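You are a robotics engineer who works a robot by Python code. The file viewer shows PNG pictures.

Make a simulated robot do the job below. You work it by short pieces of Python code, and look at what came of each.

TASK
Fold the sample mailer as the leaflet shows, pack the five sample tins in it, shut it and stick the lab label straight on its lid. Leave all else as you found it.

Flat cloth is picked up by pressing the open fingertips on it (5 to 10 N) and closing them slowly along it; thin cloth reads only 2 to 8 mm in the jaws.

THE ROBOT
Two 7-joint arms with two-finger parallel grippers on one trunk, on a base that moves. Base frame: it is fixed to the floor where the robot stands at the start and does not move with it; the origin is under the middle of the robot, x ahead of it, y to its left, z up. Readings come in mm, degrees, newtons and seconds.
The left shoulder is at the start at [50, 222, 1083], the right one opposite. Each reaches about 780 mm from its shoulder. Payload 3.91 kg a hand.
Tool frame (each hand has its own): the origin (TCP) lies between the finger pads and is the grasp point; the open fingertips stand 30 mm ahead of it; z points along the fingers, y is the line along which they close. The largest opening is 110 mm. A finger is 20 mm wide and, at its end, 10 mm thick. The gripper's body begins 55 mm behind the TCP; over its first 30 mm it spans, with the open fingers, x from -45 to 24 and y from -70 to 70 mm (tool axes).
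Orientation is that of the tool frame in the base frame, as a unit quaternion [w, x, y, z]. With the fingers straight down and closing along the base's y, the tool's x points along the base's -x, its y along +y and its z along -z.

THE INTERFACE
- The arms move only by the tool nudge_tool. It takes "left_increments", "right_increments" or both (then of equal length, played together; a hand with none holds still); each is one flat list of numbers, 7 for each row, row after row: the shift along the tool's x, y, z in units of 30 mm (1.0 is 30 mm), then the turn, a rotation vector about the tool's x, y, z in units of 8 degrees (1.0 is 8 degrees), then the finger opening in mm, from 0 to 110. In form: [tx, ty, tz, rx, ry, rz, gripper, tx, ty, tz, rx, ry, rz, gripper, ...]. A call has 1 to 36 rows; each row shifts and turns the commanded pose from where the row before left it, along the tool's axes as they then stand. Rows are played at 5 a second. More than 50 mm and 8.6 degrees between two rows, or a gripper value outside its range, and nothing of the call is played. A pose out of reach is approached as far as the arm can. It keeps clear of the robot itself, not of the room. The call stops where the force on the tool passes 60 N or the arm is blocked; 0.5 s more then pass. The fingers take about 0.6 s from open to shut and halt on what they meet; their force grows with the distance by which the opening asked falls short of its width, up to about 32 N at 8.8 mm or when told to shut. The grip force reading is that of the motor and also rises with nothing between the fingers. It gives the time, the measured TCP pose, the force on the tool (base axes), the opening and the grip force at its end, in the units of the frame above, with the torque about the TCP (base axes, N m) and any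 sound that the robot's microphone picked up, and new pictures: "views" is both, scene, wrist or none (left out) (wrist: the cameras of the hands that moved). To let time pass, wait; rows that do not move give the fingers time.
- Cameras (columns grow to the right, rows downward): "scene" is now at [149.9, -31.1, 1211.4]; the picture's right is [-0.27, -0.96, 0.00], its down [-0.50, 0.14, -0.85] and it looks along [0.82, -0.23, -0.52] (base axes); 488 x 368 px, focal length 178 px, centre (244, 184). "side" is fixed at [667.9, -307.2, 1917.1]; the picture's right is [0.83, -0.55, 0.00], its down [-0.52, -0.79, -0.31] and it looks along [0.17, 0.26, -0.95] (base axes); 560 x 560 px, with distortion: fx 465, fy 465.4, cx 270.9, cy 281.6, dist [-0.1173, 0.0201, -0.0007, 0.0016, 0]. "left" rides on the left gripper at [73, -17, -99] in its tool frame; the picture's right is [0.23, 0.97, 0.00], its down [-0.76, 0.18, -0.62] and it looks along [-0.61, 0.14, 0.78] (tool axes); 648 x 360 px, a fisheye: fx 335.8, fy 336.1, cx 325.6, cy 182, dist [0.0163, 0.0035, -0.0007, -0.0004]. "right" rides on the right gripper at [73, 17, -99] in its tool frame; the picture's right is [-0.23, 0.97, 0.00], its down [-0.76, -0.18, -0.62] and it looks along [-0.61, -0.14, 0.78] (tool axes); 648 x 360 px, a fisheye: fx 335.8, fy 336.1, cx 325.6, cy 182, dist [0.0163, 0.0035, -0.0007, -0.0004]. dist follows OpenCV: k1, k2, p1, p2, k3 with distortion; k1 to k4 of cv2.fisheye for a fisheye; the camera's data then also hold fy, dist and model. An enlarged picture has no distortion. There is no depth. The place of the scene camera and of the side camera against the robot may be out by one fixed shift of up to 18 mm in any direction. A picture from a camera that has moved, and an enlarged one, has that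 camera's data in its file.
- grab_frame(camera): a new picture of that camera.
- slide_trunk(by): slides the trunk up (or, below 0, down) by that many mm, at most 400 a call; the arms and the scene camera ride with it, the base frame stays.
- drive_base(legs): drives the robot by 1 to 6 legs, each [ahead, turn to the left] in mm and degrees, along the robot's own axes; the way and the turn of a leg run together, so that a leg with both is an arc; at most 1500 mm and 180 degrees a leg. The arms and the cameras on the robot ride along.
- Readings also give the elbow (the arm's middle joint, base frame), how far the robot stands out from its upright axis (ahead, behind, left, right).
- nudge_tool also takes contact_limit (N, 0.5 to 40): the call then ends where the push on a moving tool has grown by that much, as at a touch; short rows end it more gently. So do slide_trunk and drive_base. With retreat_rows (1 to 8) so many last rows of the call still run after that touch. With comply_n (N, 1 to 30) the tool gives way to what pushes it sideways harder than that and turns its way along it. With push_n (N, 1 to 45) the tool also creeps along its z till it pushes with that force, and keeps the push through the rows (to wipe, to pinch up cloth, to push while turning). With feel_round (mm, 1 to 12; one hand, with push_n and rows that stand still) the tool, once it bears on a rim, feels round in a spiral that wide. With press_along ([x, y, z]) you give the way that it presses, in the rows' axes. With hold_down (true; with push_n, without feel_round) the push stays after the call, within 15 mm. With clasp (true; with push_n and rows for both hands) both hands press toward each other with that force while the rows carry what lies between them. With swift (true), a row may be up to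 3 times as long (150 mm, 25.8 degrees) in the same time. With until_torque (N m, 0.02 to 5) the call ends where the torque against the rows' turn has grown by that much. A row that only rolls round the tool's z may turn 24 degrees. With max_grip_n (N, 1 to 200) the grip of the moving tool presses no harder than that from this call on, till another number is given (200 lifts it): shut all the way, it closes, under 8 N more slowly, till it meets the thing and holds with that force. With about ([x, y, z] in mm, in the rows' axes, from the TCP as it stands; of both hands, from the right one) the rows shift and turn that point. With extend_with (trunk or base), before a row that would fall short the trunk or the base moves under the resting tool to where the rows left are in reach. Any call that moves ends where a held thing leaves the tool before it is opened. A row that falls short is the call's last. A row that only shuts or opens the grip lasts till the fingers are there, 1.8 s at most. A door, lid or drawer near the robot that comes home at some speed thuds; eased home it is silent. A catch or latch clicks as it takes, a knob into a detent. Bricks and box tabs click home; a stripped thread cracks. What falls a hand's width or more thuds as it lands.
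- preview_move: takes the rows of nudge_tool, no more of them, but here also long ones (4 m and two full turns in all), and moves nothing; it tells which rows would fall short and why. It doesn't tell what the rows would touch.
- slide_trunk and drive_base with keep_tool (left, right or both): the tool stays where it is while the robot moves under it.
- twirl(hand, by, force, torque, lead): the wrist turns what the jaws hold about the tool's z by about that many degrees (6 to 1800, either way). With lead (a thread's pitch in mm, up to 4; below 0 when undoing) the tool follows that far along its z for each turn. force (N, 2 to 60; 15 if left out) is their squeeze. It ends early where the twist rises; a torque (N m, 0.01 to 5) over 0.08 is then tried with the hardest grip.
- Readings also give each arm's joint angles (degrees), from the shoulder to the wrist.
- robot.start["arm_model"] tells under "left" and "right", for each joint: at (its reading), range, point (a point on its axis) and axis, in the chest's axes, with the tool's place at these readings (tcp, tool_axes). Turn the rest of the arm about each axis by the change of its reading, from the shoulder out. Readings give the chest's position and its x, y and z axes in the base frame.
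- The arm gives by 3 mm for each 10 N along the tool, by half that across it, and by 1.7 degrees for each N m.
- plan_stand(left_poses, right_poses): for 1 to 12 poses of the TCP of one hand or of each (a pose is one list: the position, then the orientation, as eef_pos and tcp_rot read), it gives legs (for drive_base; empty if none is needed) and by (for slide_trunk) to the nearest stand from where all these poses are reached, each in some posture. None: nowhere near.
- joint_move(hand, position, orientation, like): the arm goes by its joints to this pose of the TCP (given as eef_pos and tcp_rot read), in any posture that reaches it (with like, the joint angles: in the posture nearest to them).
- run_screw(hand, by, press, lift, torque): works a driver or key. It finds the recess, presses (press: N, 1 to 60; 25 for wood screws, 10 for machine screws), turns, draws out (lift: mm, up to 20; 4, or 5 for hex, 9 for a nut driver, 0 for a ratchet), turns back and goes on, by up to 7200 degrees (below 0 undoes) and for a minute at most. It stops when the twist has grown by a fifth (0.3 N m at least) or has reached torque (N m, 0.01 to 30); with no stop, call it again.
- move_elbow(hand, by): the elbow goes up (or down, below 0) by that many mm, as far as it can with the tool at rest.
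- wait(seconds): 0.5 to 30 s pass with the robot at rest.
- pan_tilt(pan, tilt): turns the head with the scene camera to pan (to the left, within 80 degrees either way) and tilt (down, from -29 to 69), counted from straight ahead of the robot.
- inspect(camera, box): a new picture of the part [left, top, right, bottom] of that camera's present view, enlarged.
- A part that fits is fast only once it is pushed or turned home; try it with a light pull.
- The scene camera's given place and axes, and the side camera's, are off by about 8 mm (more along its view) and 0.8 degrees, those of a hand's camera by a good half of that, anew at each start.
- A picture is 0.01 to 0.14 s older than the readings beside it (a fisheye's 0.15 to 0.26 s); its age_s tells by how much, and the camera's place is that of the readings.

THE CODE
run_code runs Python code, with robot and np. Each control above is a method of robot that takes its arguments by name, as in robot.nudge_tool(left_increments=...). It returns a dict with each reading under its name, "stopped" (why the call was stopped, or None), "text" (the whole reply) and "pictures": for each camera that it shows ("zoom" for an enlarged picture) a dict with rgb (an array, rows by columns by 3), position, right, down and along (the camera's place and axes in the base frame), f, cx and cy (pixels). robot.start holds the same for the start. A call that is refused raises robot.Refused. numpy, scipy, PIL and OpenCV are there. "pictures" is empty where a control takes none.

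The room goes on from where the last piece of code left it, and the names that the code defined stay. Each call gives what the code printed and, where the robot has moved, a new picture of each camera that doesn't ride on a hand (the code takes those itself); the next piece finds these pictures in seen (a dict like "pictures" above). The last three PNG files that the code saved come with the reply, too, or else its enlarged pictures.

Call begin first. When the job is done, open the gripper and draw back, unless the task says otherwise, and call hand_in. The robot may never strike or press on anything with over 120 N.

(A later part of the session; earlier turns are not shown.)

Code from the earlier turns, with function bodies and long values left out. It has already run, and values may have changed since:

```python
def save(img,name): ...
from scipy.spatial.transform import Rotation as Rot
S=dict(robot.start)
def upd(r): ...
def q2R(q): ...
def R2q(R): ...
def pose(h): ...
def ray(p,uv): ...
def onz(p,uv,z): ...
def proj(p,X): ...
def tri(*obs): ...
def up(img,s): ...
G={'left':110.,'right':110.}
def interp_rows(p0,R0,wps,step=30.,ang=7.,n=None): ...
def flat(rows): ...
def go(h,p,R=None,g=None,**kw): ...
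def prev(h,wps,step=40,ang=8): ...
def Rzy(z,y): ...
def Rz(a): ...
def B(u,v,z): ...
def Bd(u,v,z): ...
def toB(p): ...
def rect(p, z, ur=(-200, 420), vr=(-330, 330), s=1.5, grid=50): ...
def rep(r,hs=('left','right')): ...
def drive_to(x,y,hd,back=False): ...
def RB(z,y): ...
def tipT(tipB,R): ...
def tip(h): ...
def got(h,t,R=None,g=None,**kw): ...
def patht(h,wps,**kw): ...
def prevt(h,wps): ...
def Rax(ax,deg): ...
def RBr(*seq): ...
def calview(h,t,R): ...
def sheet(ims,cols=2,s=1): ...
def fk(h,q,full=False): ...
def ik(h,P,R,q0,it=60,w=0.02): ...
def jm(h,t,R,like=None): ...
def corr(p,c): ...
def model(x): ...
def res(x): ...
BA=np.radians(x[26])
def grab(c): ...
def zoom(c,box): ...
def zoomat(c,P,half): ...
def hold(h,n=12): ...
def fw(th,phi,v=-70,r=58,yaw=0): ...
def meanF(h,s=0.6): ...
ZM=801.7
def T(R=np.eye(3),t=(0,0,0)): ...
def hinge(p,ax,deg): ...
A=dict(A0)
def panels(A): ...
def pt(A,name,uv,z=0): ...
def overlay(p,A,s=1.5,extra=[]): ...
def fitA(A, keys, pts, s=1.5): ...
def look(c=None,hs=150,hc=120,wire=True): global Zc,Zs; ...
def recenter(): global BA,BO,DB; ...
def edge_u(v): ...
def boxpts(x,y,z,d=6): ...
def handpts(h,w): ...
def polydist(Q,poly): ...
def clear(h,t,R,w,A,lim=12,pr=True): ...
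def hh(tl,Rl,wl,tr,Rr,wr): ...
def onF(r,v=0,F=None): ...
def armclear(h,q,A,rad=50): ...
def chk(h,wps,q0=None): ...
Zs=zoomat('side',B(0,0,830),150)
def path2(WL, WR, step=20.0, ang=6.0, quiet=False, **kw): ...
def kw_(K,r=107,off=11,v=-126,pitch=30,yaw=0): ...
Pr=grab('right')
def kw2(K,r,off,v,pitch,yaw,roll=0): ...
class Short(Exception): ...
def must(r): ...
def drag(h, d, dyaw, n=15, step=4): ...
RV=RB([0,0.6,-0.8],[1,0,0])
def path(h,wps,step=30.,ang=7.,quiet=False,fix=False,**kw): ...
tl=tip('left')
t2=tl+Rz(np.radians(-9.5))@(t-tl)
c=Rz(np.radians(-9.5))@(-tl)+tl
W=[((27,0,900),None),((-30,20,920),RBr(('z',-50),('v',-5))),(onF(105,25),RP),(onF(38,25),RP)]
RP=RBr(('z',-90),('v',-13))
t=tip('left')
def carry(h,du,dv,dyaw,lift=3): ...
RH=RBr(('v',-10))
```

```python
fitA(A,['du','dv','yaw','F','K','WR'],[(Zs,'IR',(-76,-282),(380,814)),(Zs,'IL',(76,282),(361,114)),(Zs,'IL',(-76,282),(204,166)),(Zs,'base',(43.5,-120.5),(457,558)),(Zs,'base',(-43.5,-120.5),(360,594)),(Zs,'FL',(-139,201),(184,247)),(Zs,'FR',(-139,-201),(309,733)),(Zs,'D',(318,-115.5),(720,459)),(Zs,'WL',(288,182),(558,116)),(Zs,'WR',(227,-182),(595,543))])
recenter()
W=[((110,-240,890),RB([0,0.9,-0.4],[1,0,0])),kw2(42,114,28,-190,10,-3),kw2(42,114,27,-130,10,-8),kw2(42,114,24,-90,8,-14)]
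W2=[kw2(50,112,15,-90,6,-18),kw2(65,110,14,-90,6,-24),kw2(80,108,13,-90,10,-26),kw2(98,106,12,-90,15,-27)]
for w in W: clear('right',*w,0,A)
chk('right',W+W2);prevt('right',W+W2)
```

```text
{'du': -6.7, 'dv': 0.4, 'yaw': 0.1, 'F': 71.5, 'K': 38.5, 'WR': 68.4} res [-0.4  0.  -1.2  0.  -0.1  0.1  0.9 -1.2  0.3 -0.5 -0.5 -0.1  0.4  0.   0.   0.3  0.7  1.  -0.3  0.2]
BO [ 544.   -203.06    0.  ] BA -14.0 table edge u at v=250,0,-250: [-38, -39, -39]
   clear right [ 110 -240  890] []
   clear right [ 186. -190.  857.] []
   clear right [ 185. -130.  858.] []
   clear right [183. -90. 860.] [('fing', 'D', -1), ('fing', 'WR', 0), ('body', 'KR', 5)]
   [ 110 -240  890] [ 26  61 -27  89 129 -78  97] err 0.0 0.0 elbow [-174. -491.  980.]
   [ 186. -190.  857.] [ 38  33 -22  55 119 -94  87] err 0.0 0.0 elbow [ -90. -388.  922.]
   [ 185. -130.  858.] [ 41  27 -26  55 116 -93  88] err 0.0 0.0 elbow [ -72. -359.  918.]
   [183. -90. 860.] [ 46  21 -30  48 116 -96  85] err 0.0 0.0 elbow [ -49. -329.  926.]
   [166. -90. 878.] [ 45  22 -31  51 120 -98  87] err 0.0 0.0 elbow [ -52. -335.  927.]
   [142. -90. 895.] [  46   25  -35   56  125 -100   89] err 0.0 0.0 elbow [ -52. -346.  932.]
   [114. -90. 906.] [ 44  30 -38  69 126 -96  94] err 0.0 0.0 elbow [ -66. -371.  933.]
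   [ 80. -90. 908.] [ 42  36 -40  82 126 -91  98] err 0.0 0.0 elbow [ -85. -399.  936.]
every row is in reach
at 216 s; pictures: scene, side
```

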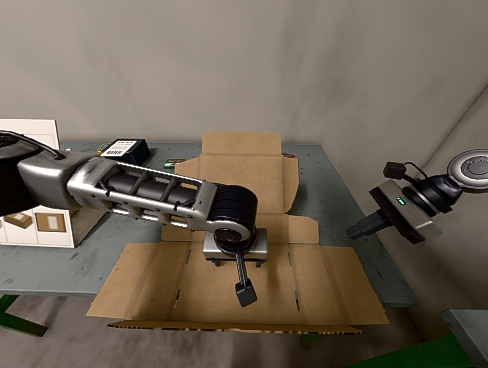

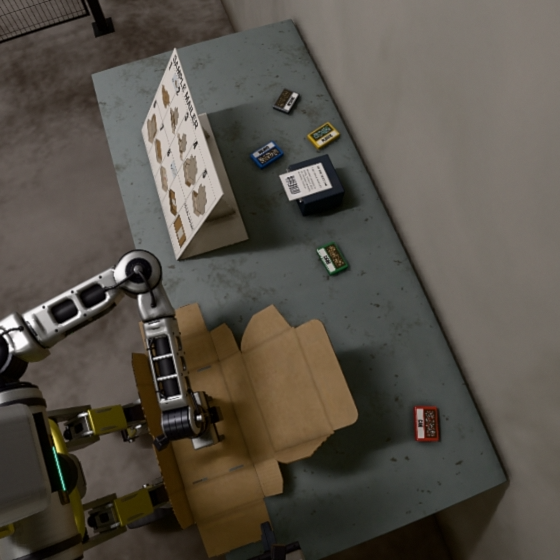

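```python
W=[((110,-240,890),RB([0,0.9,-0.4],[1,0,0])),kw2(37,120,26,-190,10,-3),kw2(37,120,26,-130,10,-8),kw2(37,120,24,-90,10,-14)]
for w in W: clear('right',*w,0,A)
must(patht('right',[(*W[0],0),(*W[1],0)],quiet=True,fix=True))
must(patht('right',[(*W[2],0),(*W[3],0)],step=10,contact_limit=4))
for K,r_,off,v,pi,ya in((45,118,15,-90,8,-18),(65,114,14,-90,6,-24),(80,112,13,-90,10,-26),(98,110,12,-90,15,-27)):
    r=must(patht('right',[(*kw2(K,r_,off,v,pi,ya),0)],step=6,ang=3,quiet=True));print(K,meanF('right'),tip('left'))
A.update(K=96,D=5)
look(c=(60,0,880),hc=150)
```

```text
clear right [ 110 -240  890] []
   clear right [ 194. -190.  853.] []
   clear right [ 194. -130.  853.] []
   clear right [193. -90. 855.] [('fing', 'D', 9), ('fing', 'WR', 9)]
 right B=[ 199.21 -119.25  860.  ] tip=[192.18 -90.57 854.68] z=[-0.23  0.96 -0.18] y=[0.97 0.24 0.  ] F=[-0.39  0.32  0.5 ] w=0.0 g=24.6 J=[55, 26, -57, 44, 138, -88, 78]
  TXT: ['left_still pressing with: 30']
45 [ 0.19 -0.11  0.14] [ 33.53   0.26 804.26]
65 [ 0.89  0.09 -0.13] [ 33.55   0.16 804.26]
80 [ 1.31  1.1  -1.01] [ 33.65   0.19 804.26]
98 [ 1.76  1.25 -0.45] [ 33.67   0.09 804.26]
at 232 s; pictures: scene, side, a.png, b.png
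```

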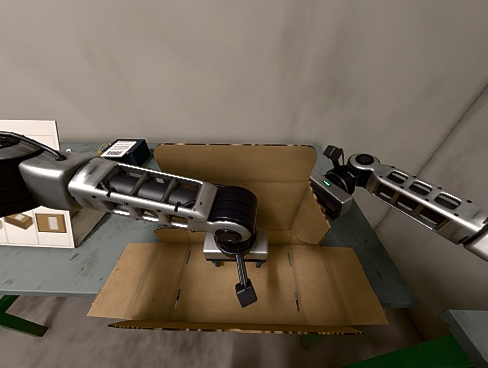

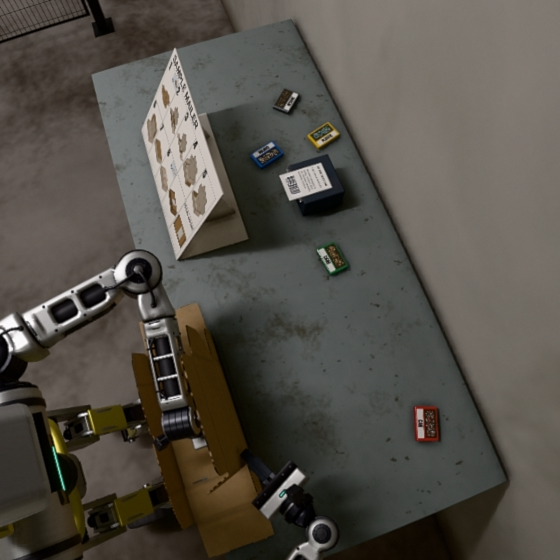

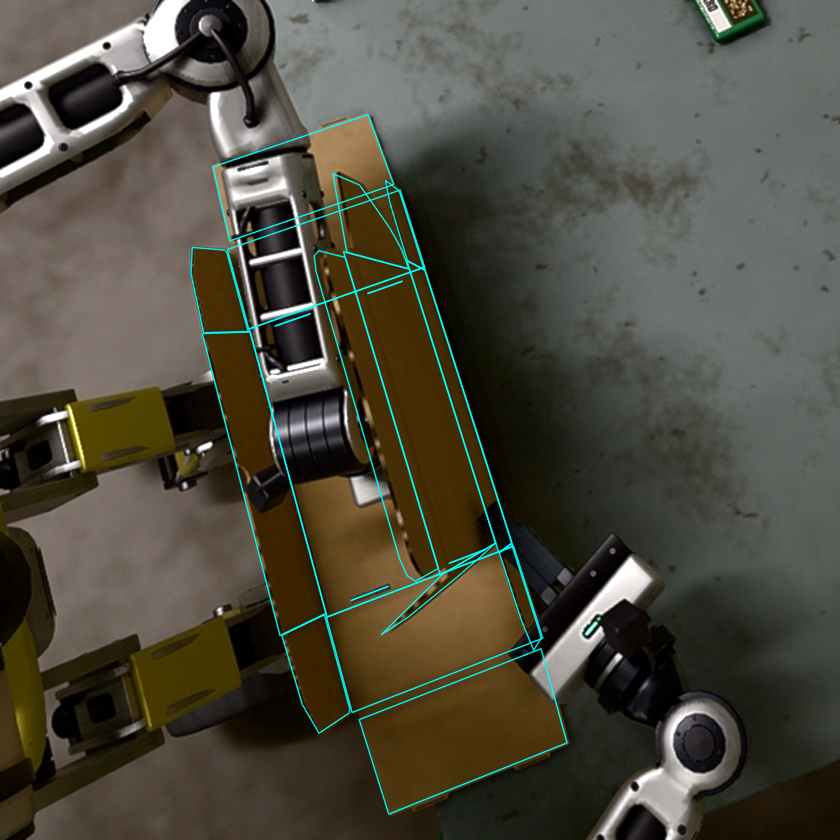

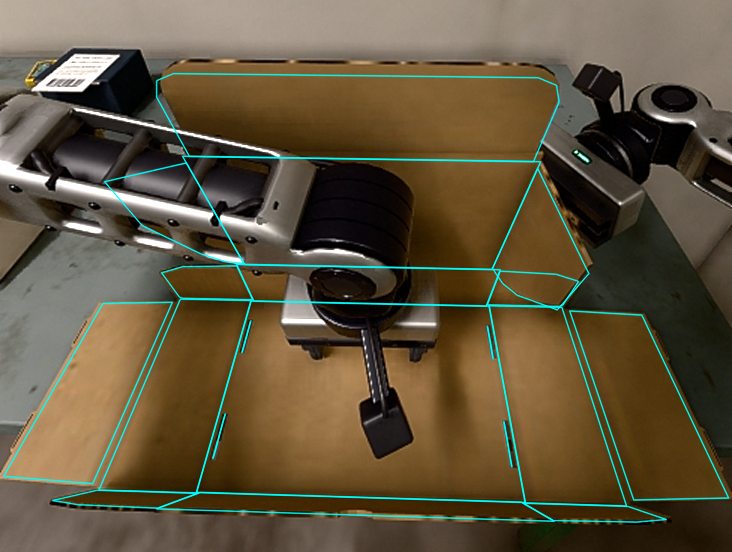

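```python
must(patht('right',[(*kw2(80,112,13,-90,10,-26),0),(*kw2(62,114,14,-90,6,-24),0)],step=8,ang=3,quiet=True));print(meanF('right'))
t=tip('left');patht('left',[(t+[-3,0,25],None,80)],quiet=True)
RS=RBr(('z',-90))
must(patht('left',[((10,20,900),None,70),((5,150,910),RBr(('z',-50),('v',-5)),70),((18,255,880),RS,70),((18,255,825),RS,70)],quiet=True,fix=True))
patht('left',[((18,255,807),RS,70)],step=5,quiet=True);hold('left',30)
r=upd(robot.drive_base(legs=[[-30,0]],keep_tool='both'));rep(r);print(toB(S['chest position']))
A.update(K=62,D=1)
look(c=(40,0,880),hc=170)
```

```text
[ 0.29 -0.08 -0.58]
 left B=[ 27.2    0.05 847.  ] tip=[ 32.43   0.09 817.46] z=[ 0.17  0.   -0.98] y=[0. 1. 0.] F=[-0.39 -0.1  -0.1 ] w=80.3 g=0.0 J=[85, 17, -100, 114, 70, -82, 98]
   ERR [  1.76   0.   -11.8 ] 0.0
 left B=[ 18.86 255.22 832.4 ] tip=[ 18.83 255.48 802.4 ] z=[-0.    0.01 -1.  ] y=[ 1.  0. -0.] F=[-4.85  4.56 29.7 ] w=69.3 g=0.0 J=[82, 67, -100, 123, 77, -78, -34]
  TXT: ['left_mean force: [-2.06, 1.83, 14.91]', 'left_still pressing with: 30', 'right_mean force: [0.78, 0.25, -0.11]']
 left B=[ 18.86 255.22 832.4 ] tip=[ 18.79 255.43 802.4 ] z=[-0.    0.01 -1.  ] y=[ 1.  0. -0.] F=[-5.12  3.57 29.  ] w=69.1 g=0.1 J=[82, 63, -99, 116, 79, -78, -37]
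 right B=[ 159.9  -117.41  898.1 ] tip=[147.7  -90.19 894.86] z=[-0.41  0.91 -0.11] y=[ 0.91  0.41 -0.  ] F=[-0.48  0.29 -0.7 ] w=0.0 g=25.0 J=[60, 22, -57, 36, 138, -102, 78]
  TXT: ['left_still pressing with: 30']
[-354.51  -19.57 1111.1 ]
at 244 s; pictures: scene, side, a.png, b.png
```

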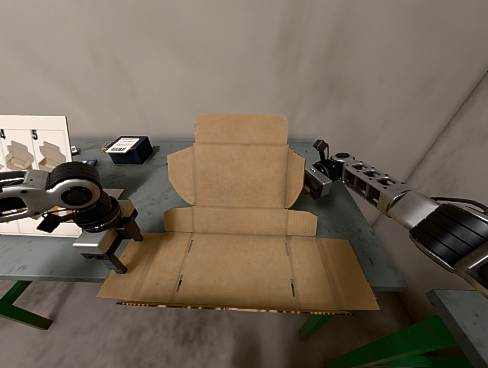

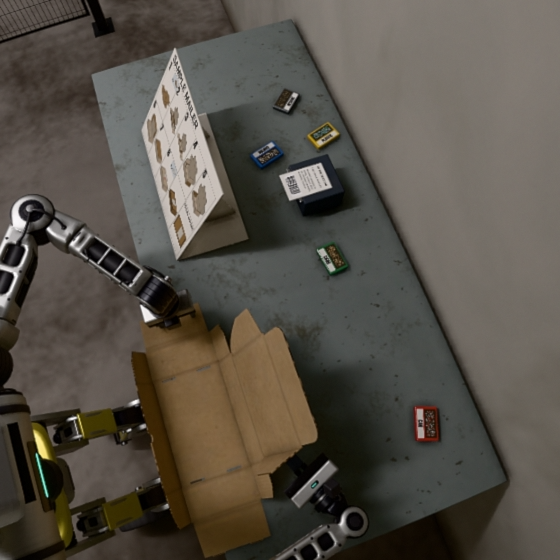

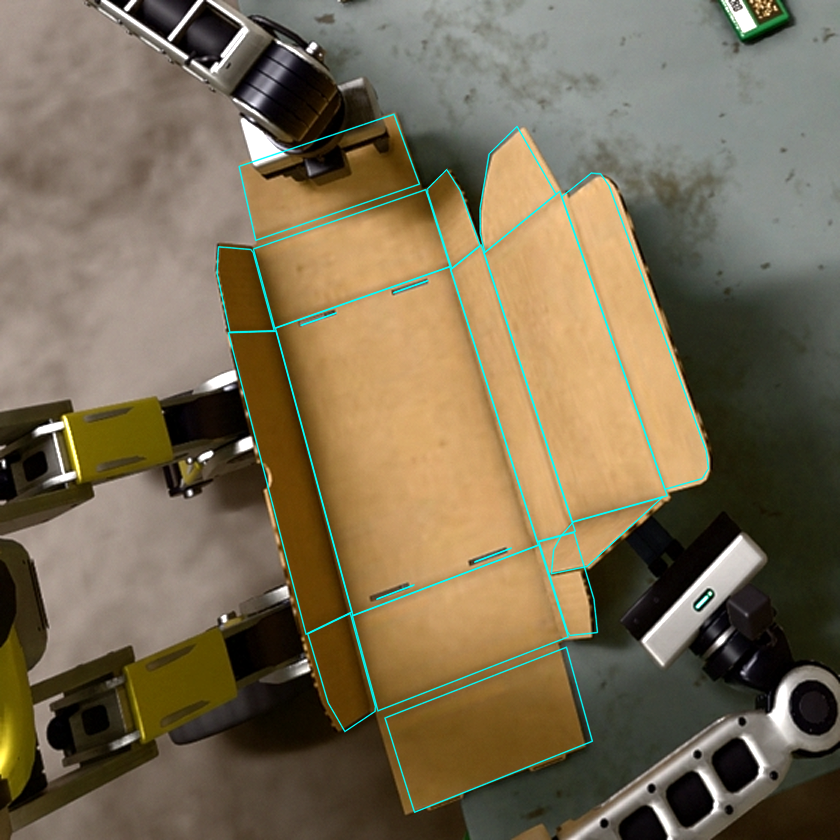

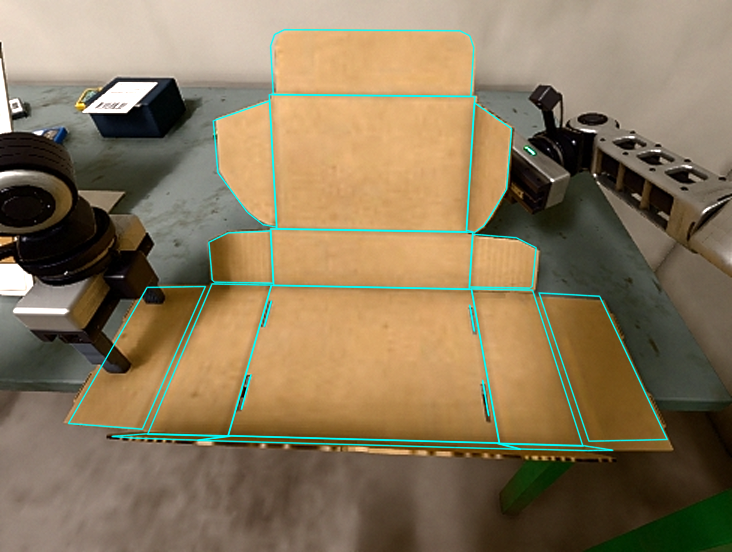

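```python
for K,r_,off,v,pi,ya in((80,112,13,-90,10,-26),(100,110,12,-90,15,-27),(120,108,12,-90,25,-27),(140,106,12,-90,34,-25)):
    r=must(patht('right',[(*kw2(K,r_,off,v,pi,ya),0)],step=6,ang=3,quiet=True));print(K,meanF('right'),tip('left'))
A.update(K=136,D=12)
look(c=(0,0,880),hc=170)
print(meanF('right',3),meanF('right',3))
```

```text
80 [ 0.59 -0.59 -0.44] [ 18.89 255.45 802.4 ]
100 [ 1.3   0.39 -1.14] [ 19.18 255.24 802.4 ]
120 [1.94 1.39 0.15] [ 19.2  255.15 802.4 ]
140 [2.85 0.52 1.83] [ 19.86 255.   802.2 ]
[2.62 0.51 1.29] [2.48 0.11 0.72]
at 260 s; pictures: scene, side, a.png, b.png
```

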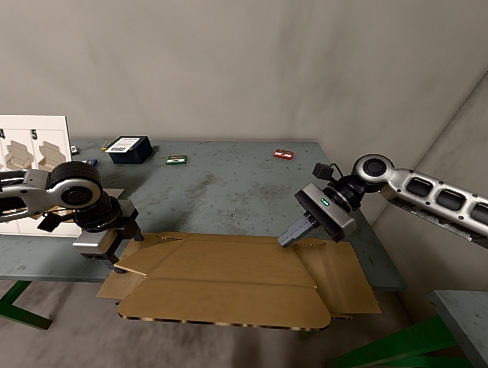

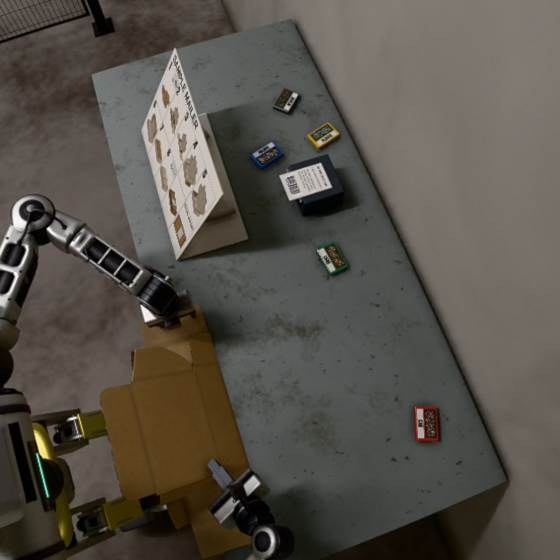

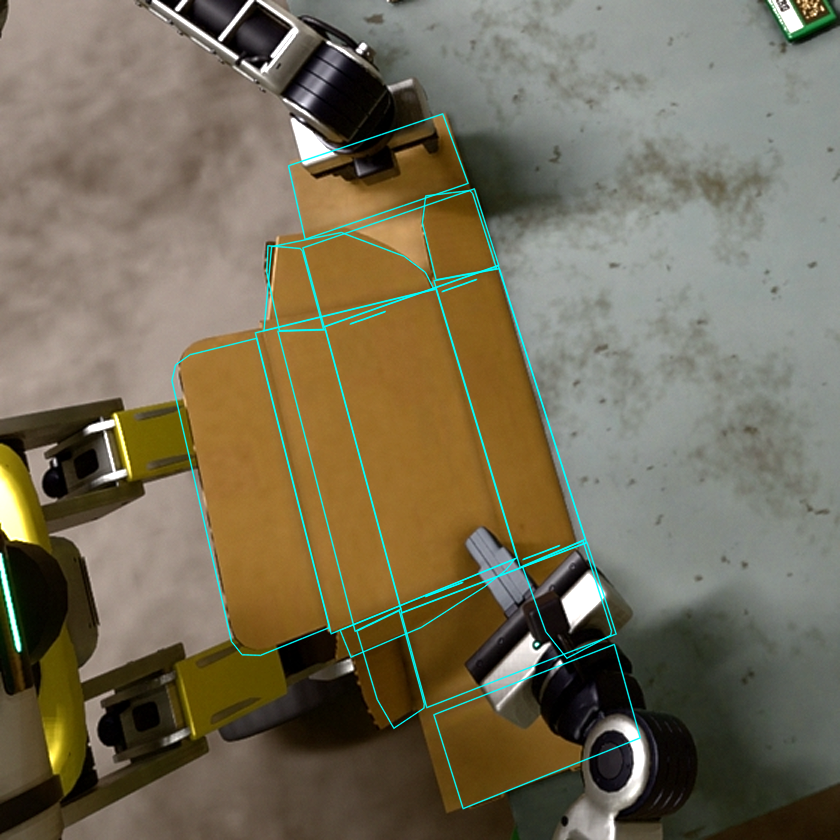

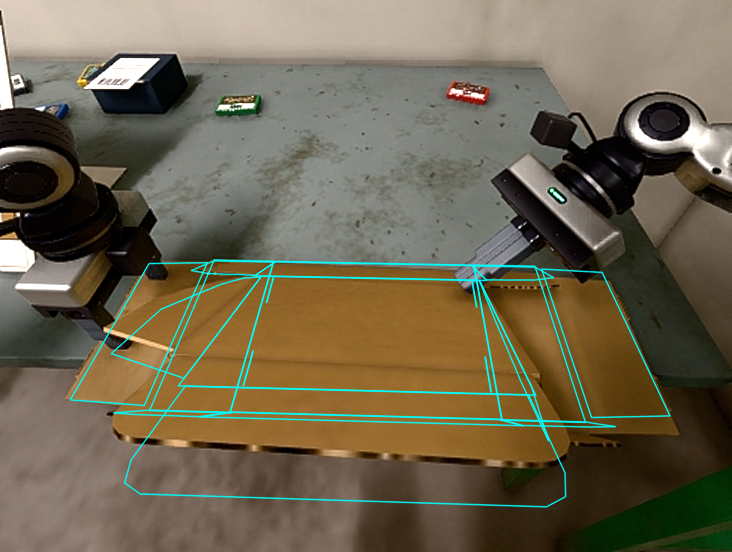

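```python
fitA(A,['du','dv','yaw','K','D'],[(Zs,'IR',(-76,-282),(447,811)),(Zs,'IL',(76,282),(444,113)),(Zs,'D',(318,115.5),(264,328)),(Zs,'D',(318,-115.5),(335,629)),(Zs,'WL',(288,182),(277,237)),(Zc,'WL',(288,182),(104,328)),(Zc,'D',(318,115.5),(172,354)),(Zc,'IR',(-76,-282),(679,434)),(Zs,'K',(157.5,123),(433,280))])
must(patht('right',[(*kw2(120,108,12,-90,25,-27),0),(*kw2(100,110,12,-90,15,-27),0),(*kw2(78,112,13,-90,10,-26),0)],step=8,ang=3,quiet=True))
A.update(K=90,D=3)
look(c=(20,0,900),hc=170)
```

```text
{'du': -6.2, 'dv': 0.1, 'yaw': -1.3, 'K': 132.3, 'D': 8.5} res [-0.2  0.3 -0.6  1.3 -2.  -3.9 -2.3  1.1  0.6 -0.4  1.7 -0.3 -0.2 -0.1 -2.6 -1.4  0.1  0.3]
at 264 s; pictures: scene, side, a.png, b.png
```

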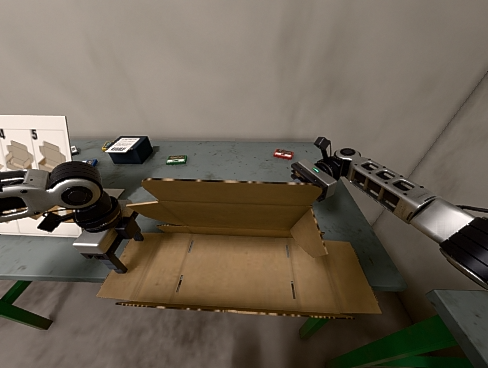

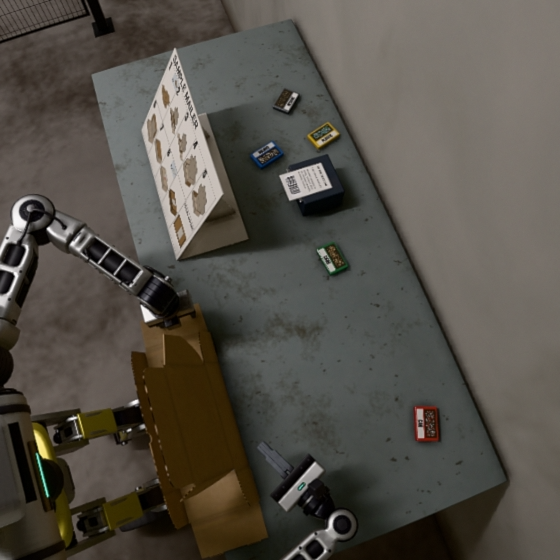

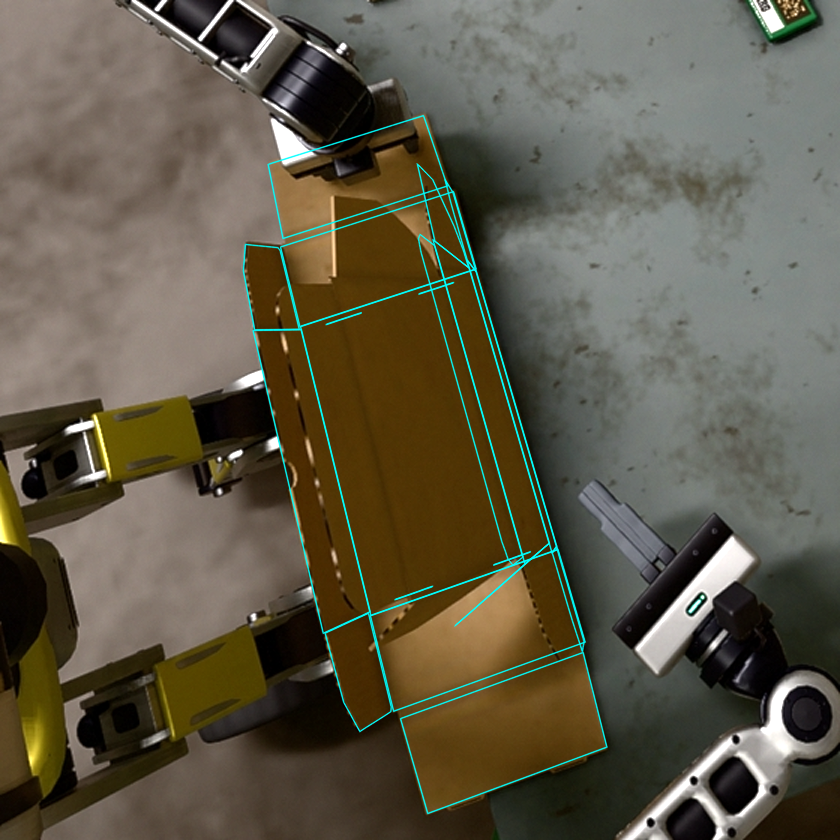

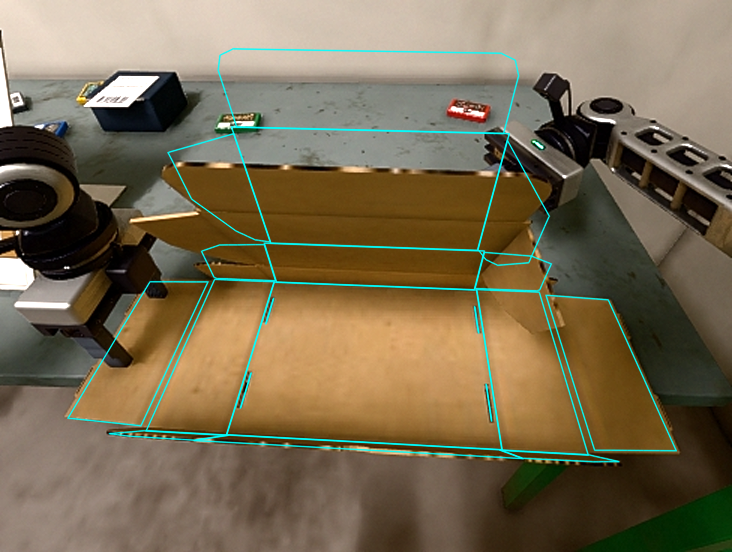

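```python
A.update(K=108,D=5)
fitA(A,['K','D','WR'],[(Zs,'D',(318,115.5),(331,283)),(Zs,'WL',(288,182),(331,196)),(Zc,'WL',(288,182),(130,220)),(Zc,'KL',(139,201),(196,268)),(Zs,'KR',(139,-201),(557,653)),(Zs,'WR',(288,-182),(370,650))])
upd(robot.wait(seconds=20))
look(c=(20,0,900),hc=170)
```

```text
{'K': 111.8, 'D': 0.8, 'WR': 69.0} res [-0.7 -3.7  0.4 -0.1  0.9  1.1 -1.  -0.2 -0.   4.2  0.5 -0.3]
at 284 s; pictures: scene, side, a.png, b.png
```

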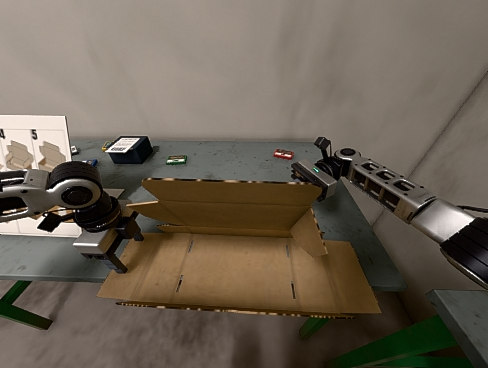

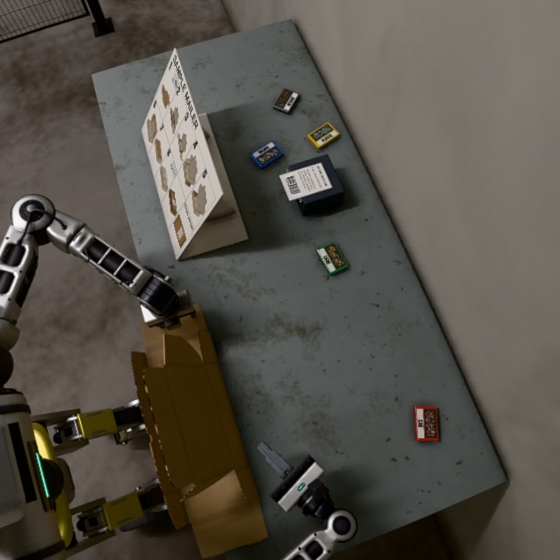

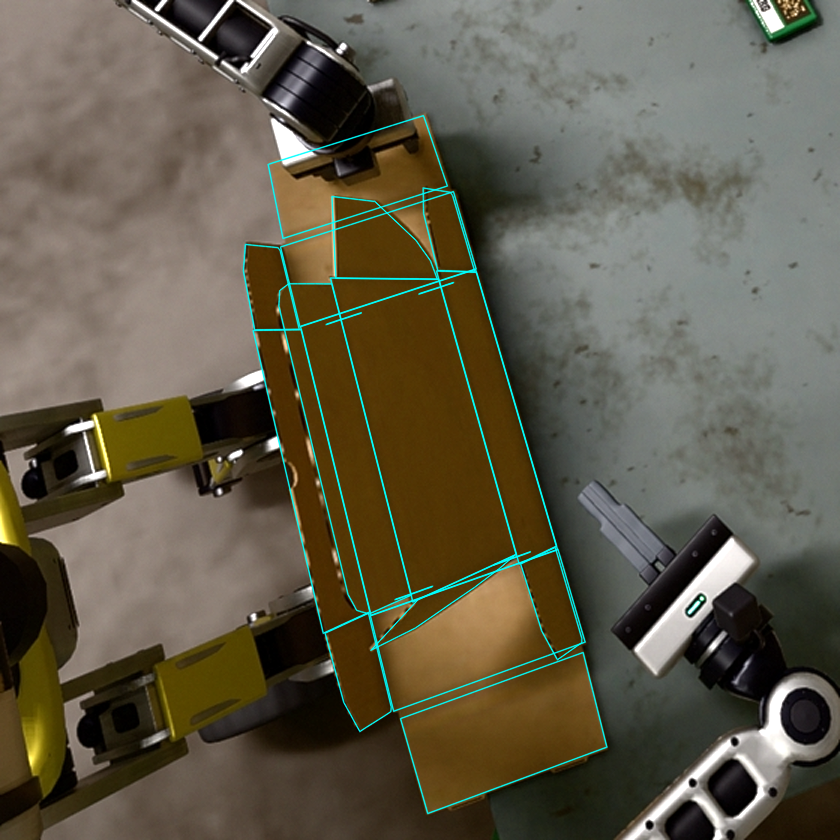

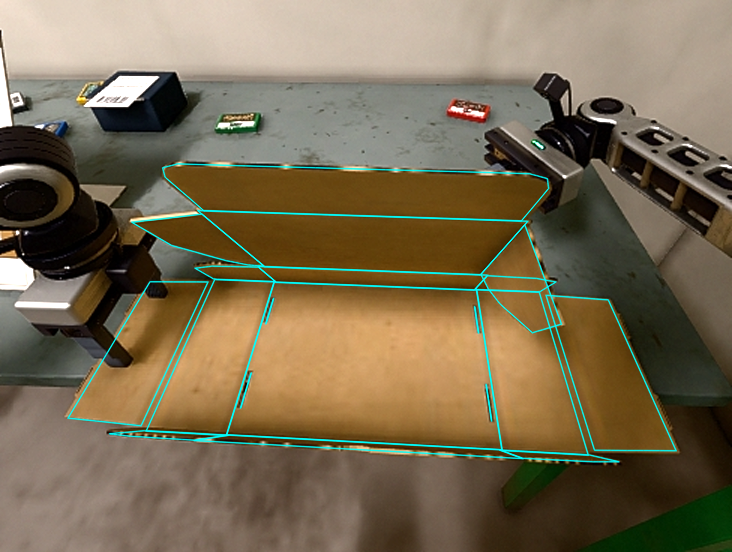

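```python
recenter()
def lidpush(K,D,v=-85,off=13,pitch=20,yaw=12,s=180):
    k=np.radians(K);d=np.radians(K+D)
    t=np.array([82.5+75.5*np.cos(k)+s*np.cos(d)-off*np.sin(d),v,ZM+75.5*np.sin(k)+s*np.sin(d)+off*np.cos(d)])
    p,y=np.radians(pitch),np.radians(yaw)
    return t,RB([np.sin(y)*np.cos(p),np.cos(y)*np.cos(p),-np.sin(p)],[np.cos(y),-np.sin(y),0])
L=[(112,1),(100,-8),(85,-15),(70,-18),(62,-18)]
W=[((130,-230,930),RB([0,0.95,-0.3],[1,0,0])),((40,-240,1030),lidpush(112,1)[1]),lidpush(112,1,-190,30),lidpush(112,1,-85,26)]
for w in W: clear('right',*w,0,A)
for K,D in L: clear('right',*lidpush(K,D),0,dict(A,K=K,D=D))
W2=[lidpush(K,D) for K,D in L]
chk('right',W+W2);prevt('right',W+W2)
```

```text
BO [ 538.   -201.46    0.  ] BA -15.3 table edge u at v=250,0,-250: [-38, -32, -27]
   clear right [ 130 -230  930] []
   clear right [  40 -240 1030] []
   clear right [ -44. -190. 1026.] []
   clear right [ -40.  -85. 1027.] [('fing', 'T', 9)]
   clear right [ -28.  -85. 1032.] [('fing', 'D', 10), ('fing', 'T', -1)]
   clear right [  50.  -85. 1055.] [('fing', 'D', 10), ('fing', 'T', 0)]
   clear right [ 138.  -85. 1051.] [('fing', 'T', 0)]
   clear right [ 209.  -85. 1022.] [('fing', 'T', -1)]
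   clear right [ 238.  -85. 1003.] [('fing', 'T', -1)]
   [ 130 -230  930] [ 32  50 -20  81 125 -86 103] err 0.0 0.0 elbow [-155. -464.  954.]
   [  40 -240 1030] [ -1  64  19 116 128 -73 127] err 0.0 0.0 elbow [-254. -515.  983.]
   [ -44. -190. 1026.] [-22  57  37 138 124 -68 136] err 0.0 0.0 elbow [-314. -504.  962.]
   [ -40.  -85. 1027.] [ 34  82 -35 143 114 -29 150] err 28.5 3.6 elbow [-227. -537. 1076.]
   [ -28.  -85. 1032.] [ 49  81 -48 143 116 -29 150] err 8.9 1.1 elbow [-216. -535. 1081.]
   [  50.  -85. 1055.] [ 65  70 -57 127 121 -38 146] err 0.0 0.0 elbow [-160. -514. 1070.]
   [ 138.  -85. 1051.] [ 64  56 -54 106 121 -48 139] err 0.0 0.0 elbow [-107. -476. 1044.]
   [ 209.  -85. 1022.] [ 59  42 -44  87 114 -59 131] err 0.0 0.0 elbow [ -71. -424. 1004.]
   [ 238.  -85. 1003.] [ 57  34 -37  77 108 -66 126] err 0.0 0.0 elbow [ -57. -391.  985.]
right hand would fall short: row 4 (row 4: joint 4 at its end (1 is at the shoulder); short by 44.0 mm and 0.0 degrees; another posture of the arm reaches the last pose; with extend_with the robot looks for a place from which the rows are in reach)
at 284 s; pictures: scene, side
```

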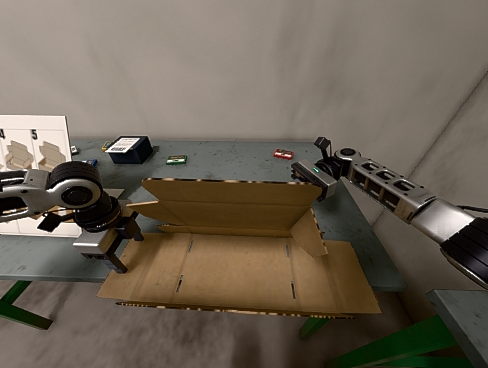

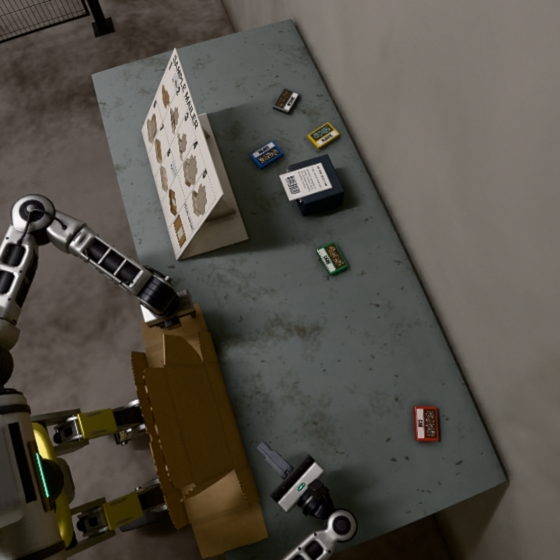

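```python
must(patht('right',[((135,-150,915),None,0),(*W[0],0),(*W[1],0)],quiet=True))
r=upd(robot.drive_base(legs=[[-55,0]],keep_tool='both'));rep(r);print(toB(S['chest position']))
prevt('right',W[2:]+W2)
must(patht('right',[(*W[2],0)],quiet=True,fix=True))
must(patht('right',[(*W[3],0)],step=12,contact_limit=4))
for K,D in L[:4]:
    must(patht('right',[(*lidpush(K,D),0)],step=8,quiet=True));print(K,D,meanF('right'))
A.update(K=70,D=-18)
look(c=(60,0,900),hc=170)
```

```text
left B=[ 20.44 255.12 832.2 ] tip=[ 20.5 255.3 802.2] z=[ 0.    0.01 -1.  ] y=[1.   0.02 0.  ] F=[-3.7   1.79 27.2 ] w=69.2 g=0.1 J=[82, 56, -96, 103, 82, -78, -44]
 right B=[  34.25 -270.08 1039.5 ] tip=[  40.13 -242.47 1029.34] z=[ 0.2   0.92 -0.34] y=[ 0.98 -0.21  0.  ] F=[ 0.52  0.76 -0.2 ] w=0.0 g=24.5 J=[42, 81, -38, 105, 148, -60, 109]
  TXT: ['left_still pressing with: 30']
[-400.91  -30.41 1112.1 ]
every row is in reach
 right B=[ -48.   -109.09 1038.2 ] tip=[ -42.21  -81.52 1027.88] z=[ 0.19  0.92 -0.34] y=[ 0.98 -0.2   0.  ] F=[-0.75  0.1  -0.1 ] w=0.0 g=24.8 J=[47, 72, -44, 136, 112, -36, 151]
  TXT: ['left_still pressing with: 30']
112 1 [ 0.03  0.01 -0.34]
100 -8 [ 0.12  0.26 -0.12]
85 -15 [-0.18 -0.16 -0.03]
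70 -18 [-0.22 -0.09  0.28]
at 306 s; pictures: scene, side, a.png, b.png
```

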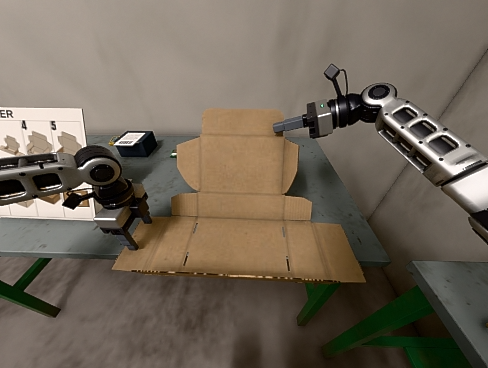

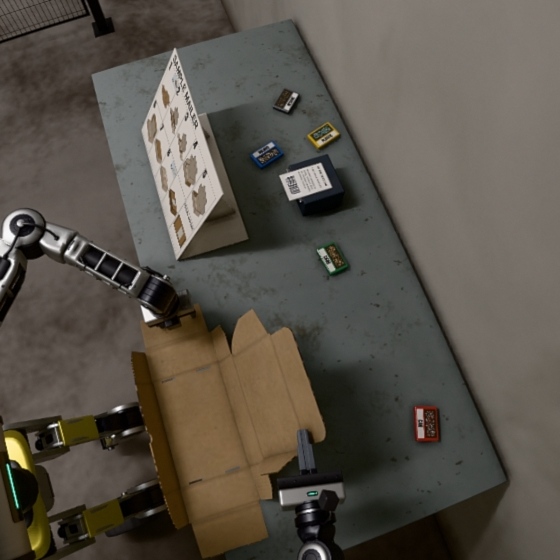

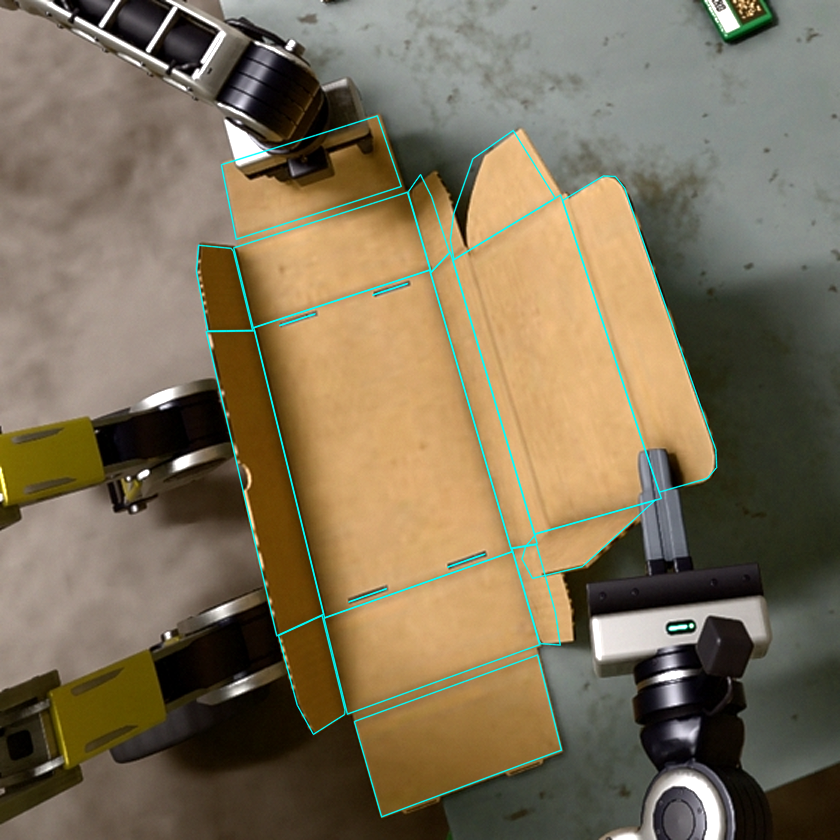

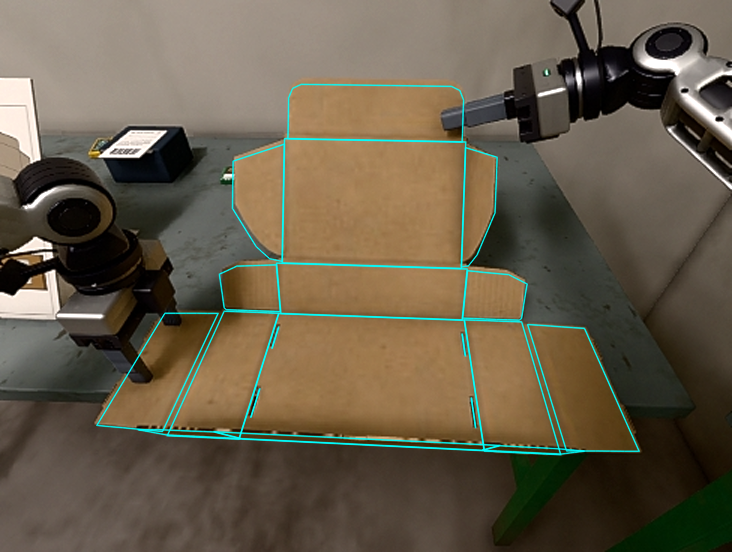

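```python
must(patht('right',[(*lidpush(85,-10),0),(*lidpush(100,-3),0),(*lidpush(108,0),0)],step=10,quiet=True))
A.update(K=90,D=0)
look(c=(40,0,900),hc=150)
```

```text
at 311 s; pictures: scene, side, a.png, b.png
```

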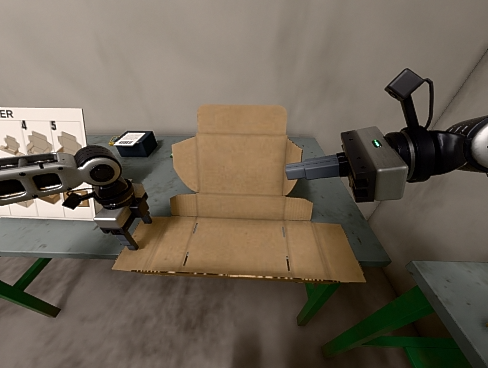

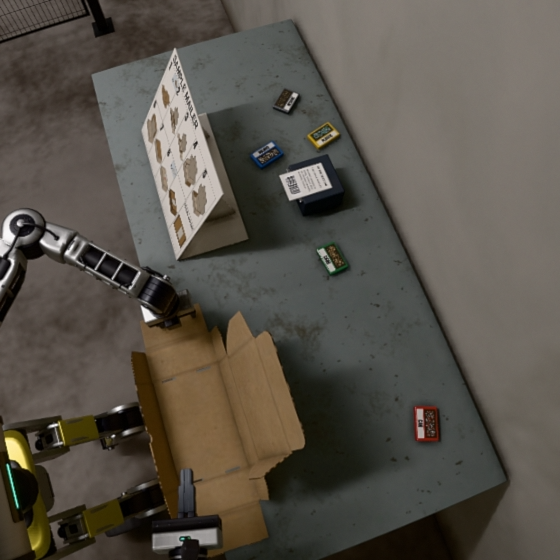

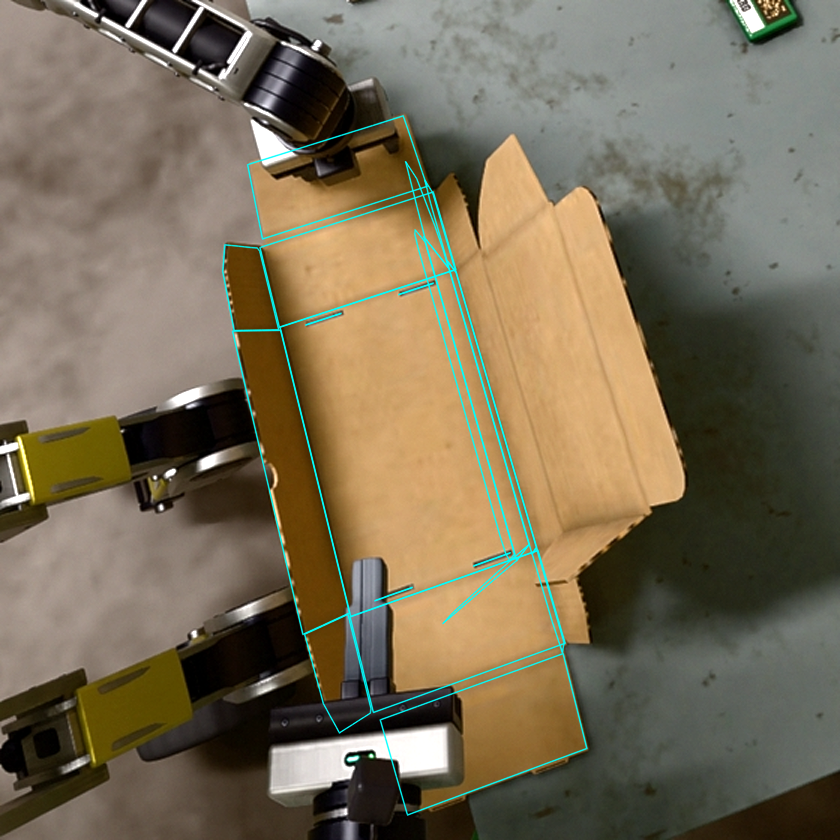

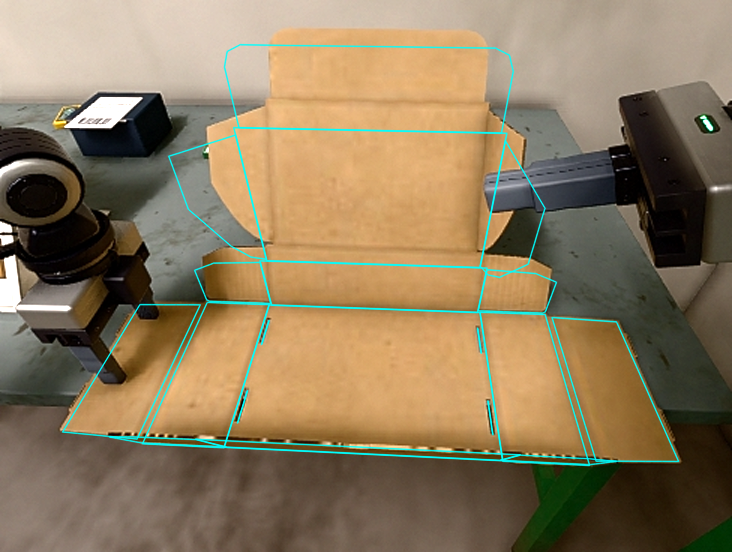

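```python
A.update(K=66,D=0)
fitA(A,['K','D','WR'],[(Zs,'D',(318,-115.5),(651,511)),(Zs,'WL',(288,182),(513,134)),(Zc,'WL',(288,182),(208,127)),(Zc,'D',(318,-115.5),(489,102)),(Zs,'KR',(139,-201),(589,642)),(Zc,'WR',(288,-182),(524,137))])
def onpanel(a,name,uv,zdir,ysign=1,n=0):
    # tip at flat point uv of a panel, tool z along flat direction zdir, jaws across the board
    M=panels(a)[name][0];t=(M@np.array([uv[0],uv[1],n,1.]))[:3]
    return t,Rz(BA)@Rzy(M[:3,:3]@np.array([*zdir,0.]),ysign*M[:3,2])
def wingp(K,W_,D=0,v=-140): return onpanel(dict(A,K=K,WR=W_,D=D),'WR',(252,v),(-0.25,1),-1)
print((Rz(BA).T@wingp(66,69)[1])[:,0])
W=[wingp(A['K'],A['WR'],A['D'],-205),wingp(A['K'],A['WR'],A['D'])]
for w in W: clear('right',*w,36,A)
W2=[wingp(78,45),wingp(90,15),wingp(92,-5),wingp(92,-25)]
chk('right',W+W2);prevt('right',W+W2);print(tip('right'))
```

```text
{'K': 66.8, 'D': -2.0, 'WR': 68.0} res [ 0.6 -0.3 -0.4 -0.3 -0.5  1.5 -1.5  2.4 -0.3 -0.2  0.   1.8]
[0.6  0.09 0.79]
   clear right [  77. -149.  991.] []
   clear right [ 132. -125.  966.] []
   [  77. -149.  991.] [  28  -20    7  135    4 -114  164] err 0.6 0.2 elbow [-195. -144.  873.]
   [ 132. -125.  966.] [  28  -20    6  122    3 -101  164] err 0.0 0.0 elbow [-195. -144.  873.]
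   [ 101. -133.  971.] [ 19  -1  11 124  47 -92 157] err 0.0 0.0 elbow [-222. -244.  838.]
   [  76. -139.  971.] [ 20  33  -3 106  99 -72 131] err 0.0 0.0 elbow [-225. -407.  886.]
   [  79. -140.  971.] [ 37  38 -20  86 118 -84 112] err 0.0 0.0 elbow [-170. -420.  935.]
   [  87. -138.  971.] [  58   33  -40   60  128 -102   96] err 0.0 0.0 elbow [-105. -388.  989.]
every row is in reach
[  -9.13  -85.97 1038.56]
at 311 s; pictures: scene, side
```

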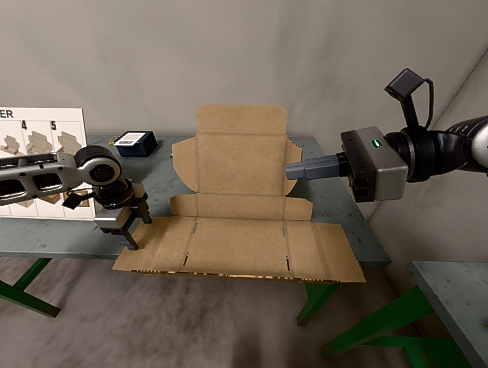

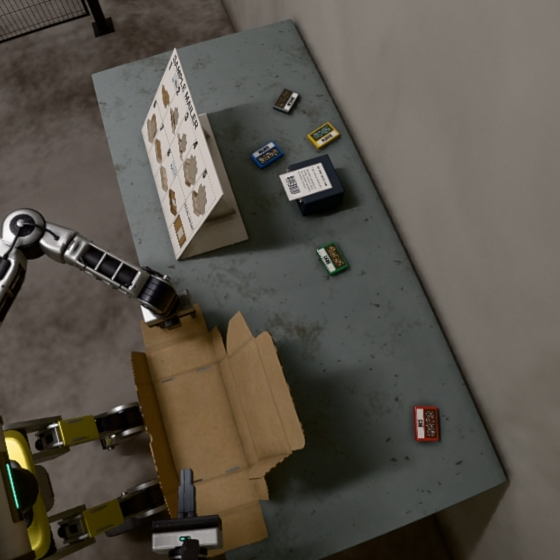

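```python
Rw=wingp(A['K'],50,A['D'])[1]
M=panels(A)['WR'][0];mid=(M@np.array([248,-160,0,1.]))[:3];zb=(Rz(BA).T@Rw)[:,2];o=-M[:3,1]
tg=mid+20*zb
for t in(tg+o*55,tg): clear('right',t,Rw,50,A)
prevt('right',[(tg+o*55,Rw),(tg,Rw)]+W2)
must(patht('right',[((0,-150,1030),None,50),(tg+o*55,Rw,50)],fix=True));print(toB(S['right_elbow']))
must(patht('right',[(tg,Rw,50)],step=10,contact_limit=3))
Pr=grab('right');save(overlay(Pr,A),'c.png')
```

```text
clear right [  78. -140.  981.] []
   clear right [ 125. -120.  959.] []
every row is in reach
 right B=[ -10.82 -113.84 1050.2 ] tip=[  -4.82  -86.41 1039.64] z=[ 0.2   0.91 -0.35] y=[ 0.98 -0.21  0.01] F=[ 0.12  1.07 -0.2 ] w=0.0 g=24.8 J=[30, 45, -13, 128, 97, -66, 157]
  STOP: stopped in row 1 (right hand): the arm was blocked (forearm on something outside); the commanded pose is now the measured one
  TXT: ['stops so far: 1']
   ERR [-72.22  45.17  53.03] 43.8
Traceback (most recent call last):
  File "code64", line 7, in <module>
    must(patht('right',[((0,-150,1030),None,50),(tg+o*55,Rw,50)],fix=True));print(toB(S['right_elbow']))
    ~~~~^^^^^^^^^^^^^^^^^^^^^^^^^^^^^^^^^^^^^^^^^^^^^^^^^^^^^^^^^^^^^^^^^^^
  File "code47", line 5, in must
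    if r['bad'] or r['stopped']: raise Short('move fell short')
                                 ^^^^^^^^^^^^^^^^^^^^^^^^^^^^^^
Short: move fell short
at 314 s; pictures: scene, side
```

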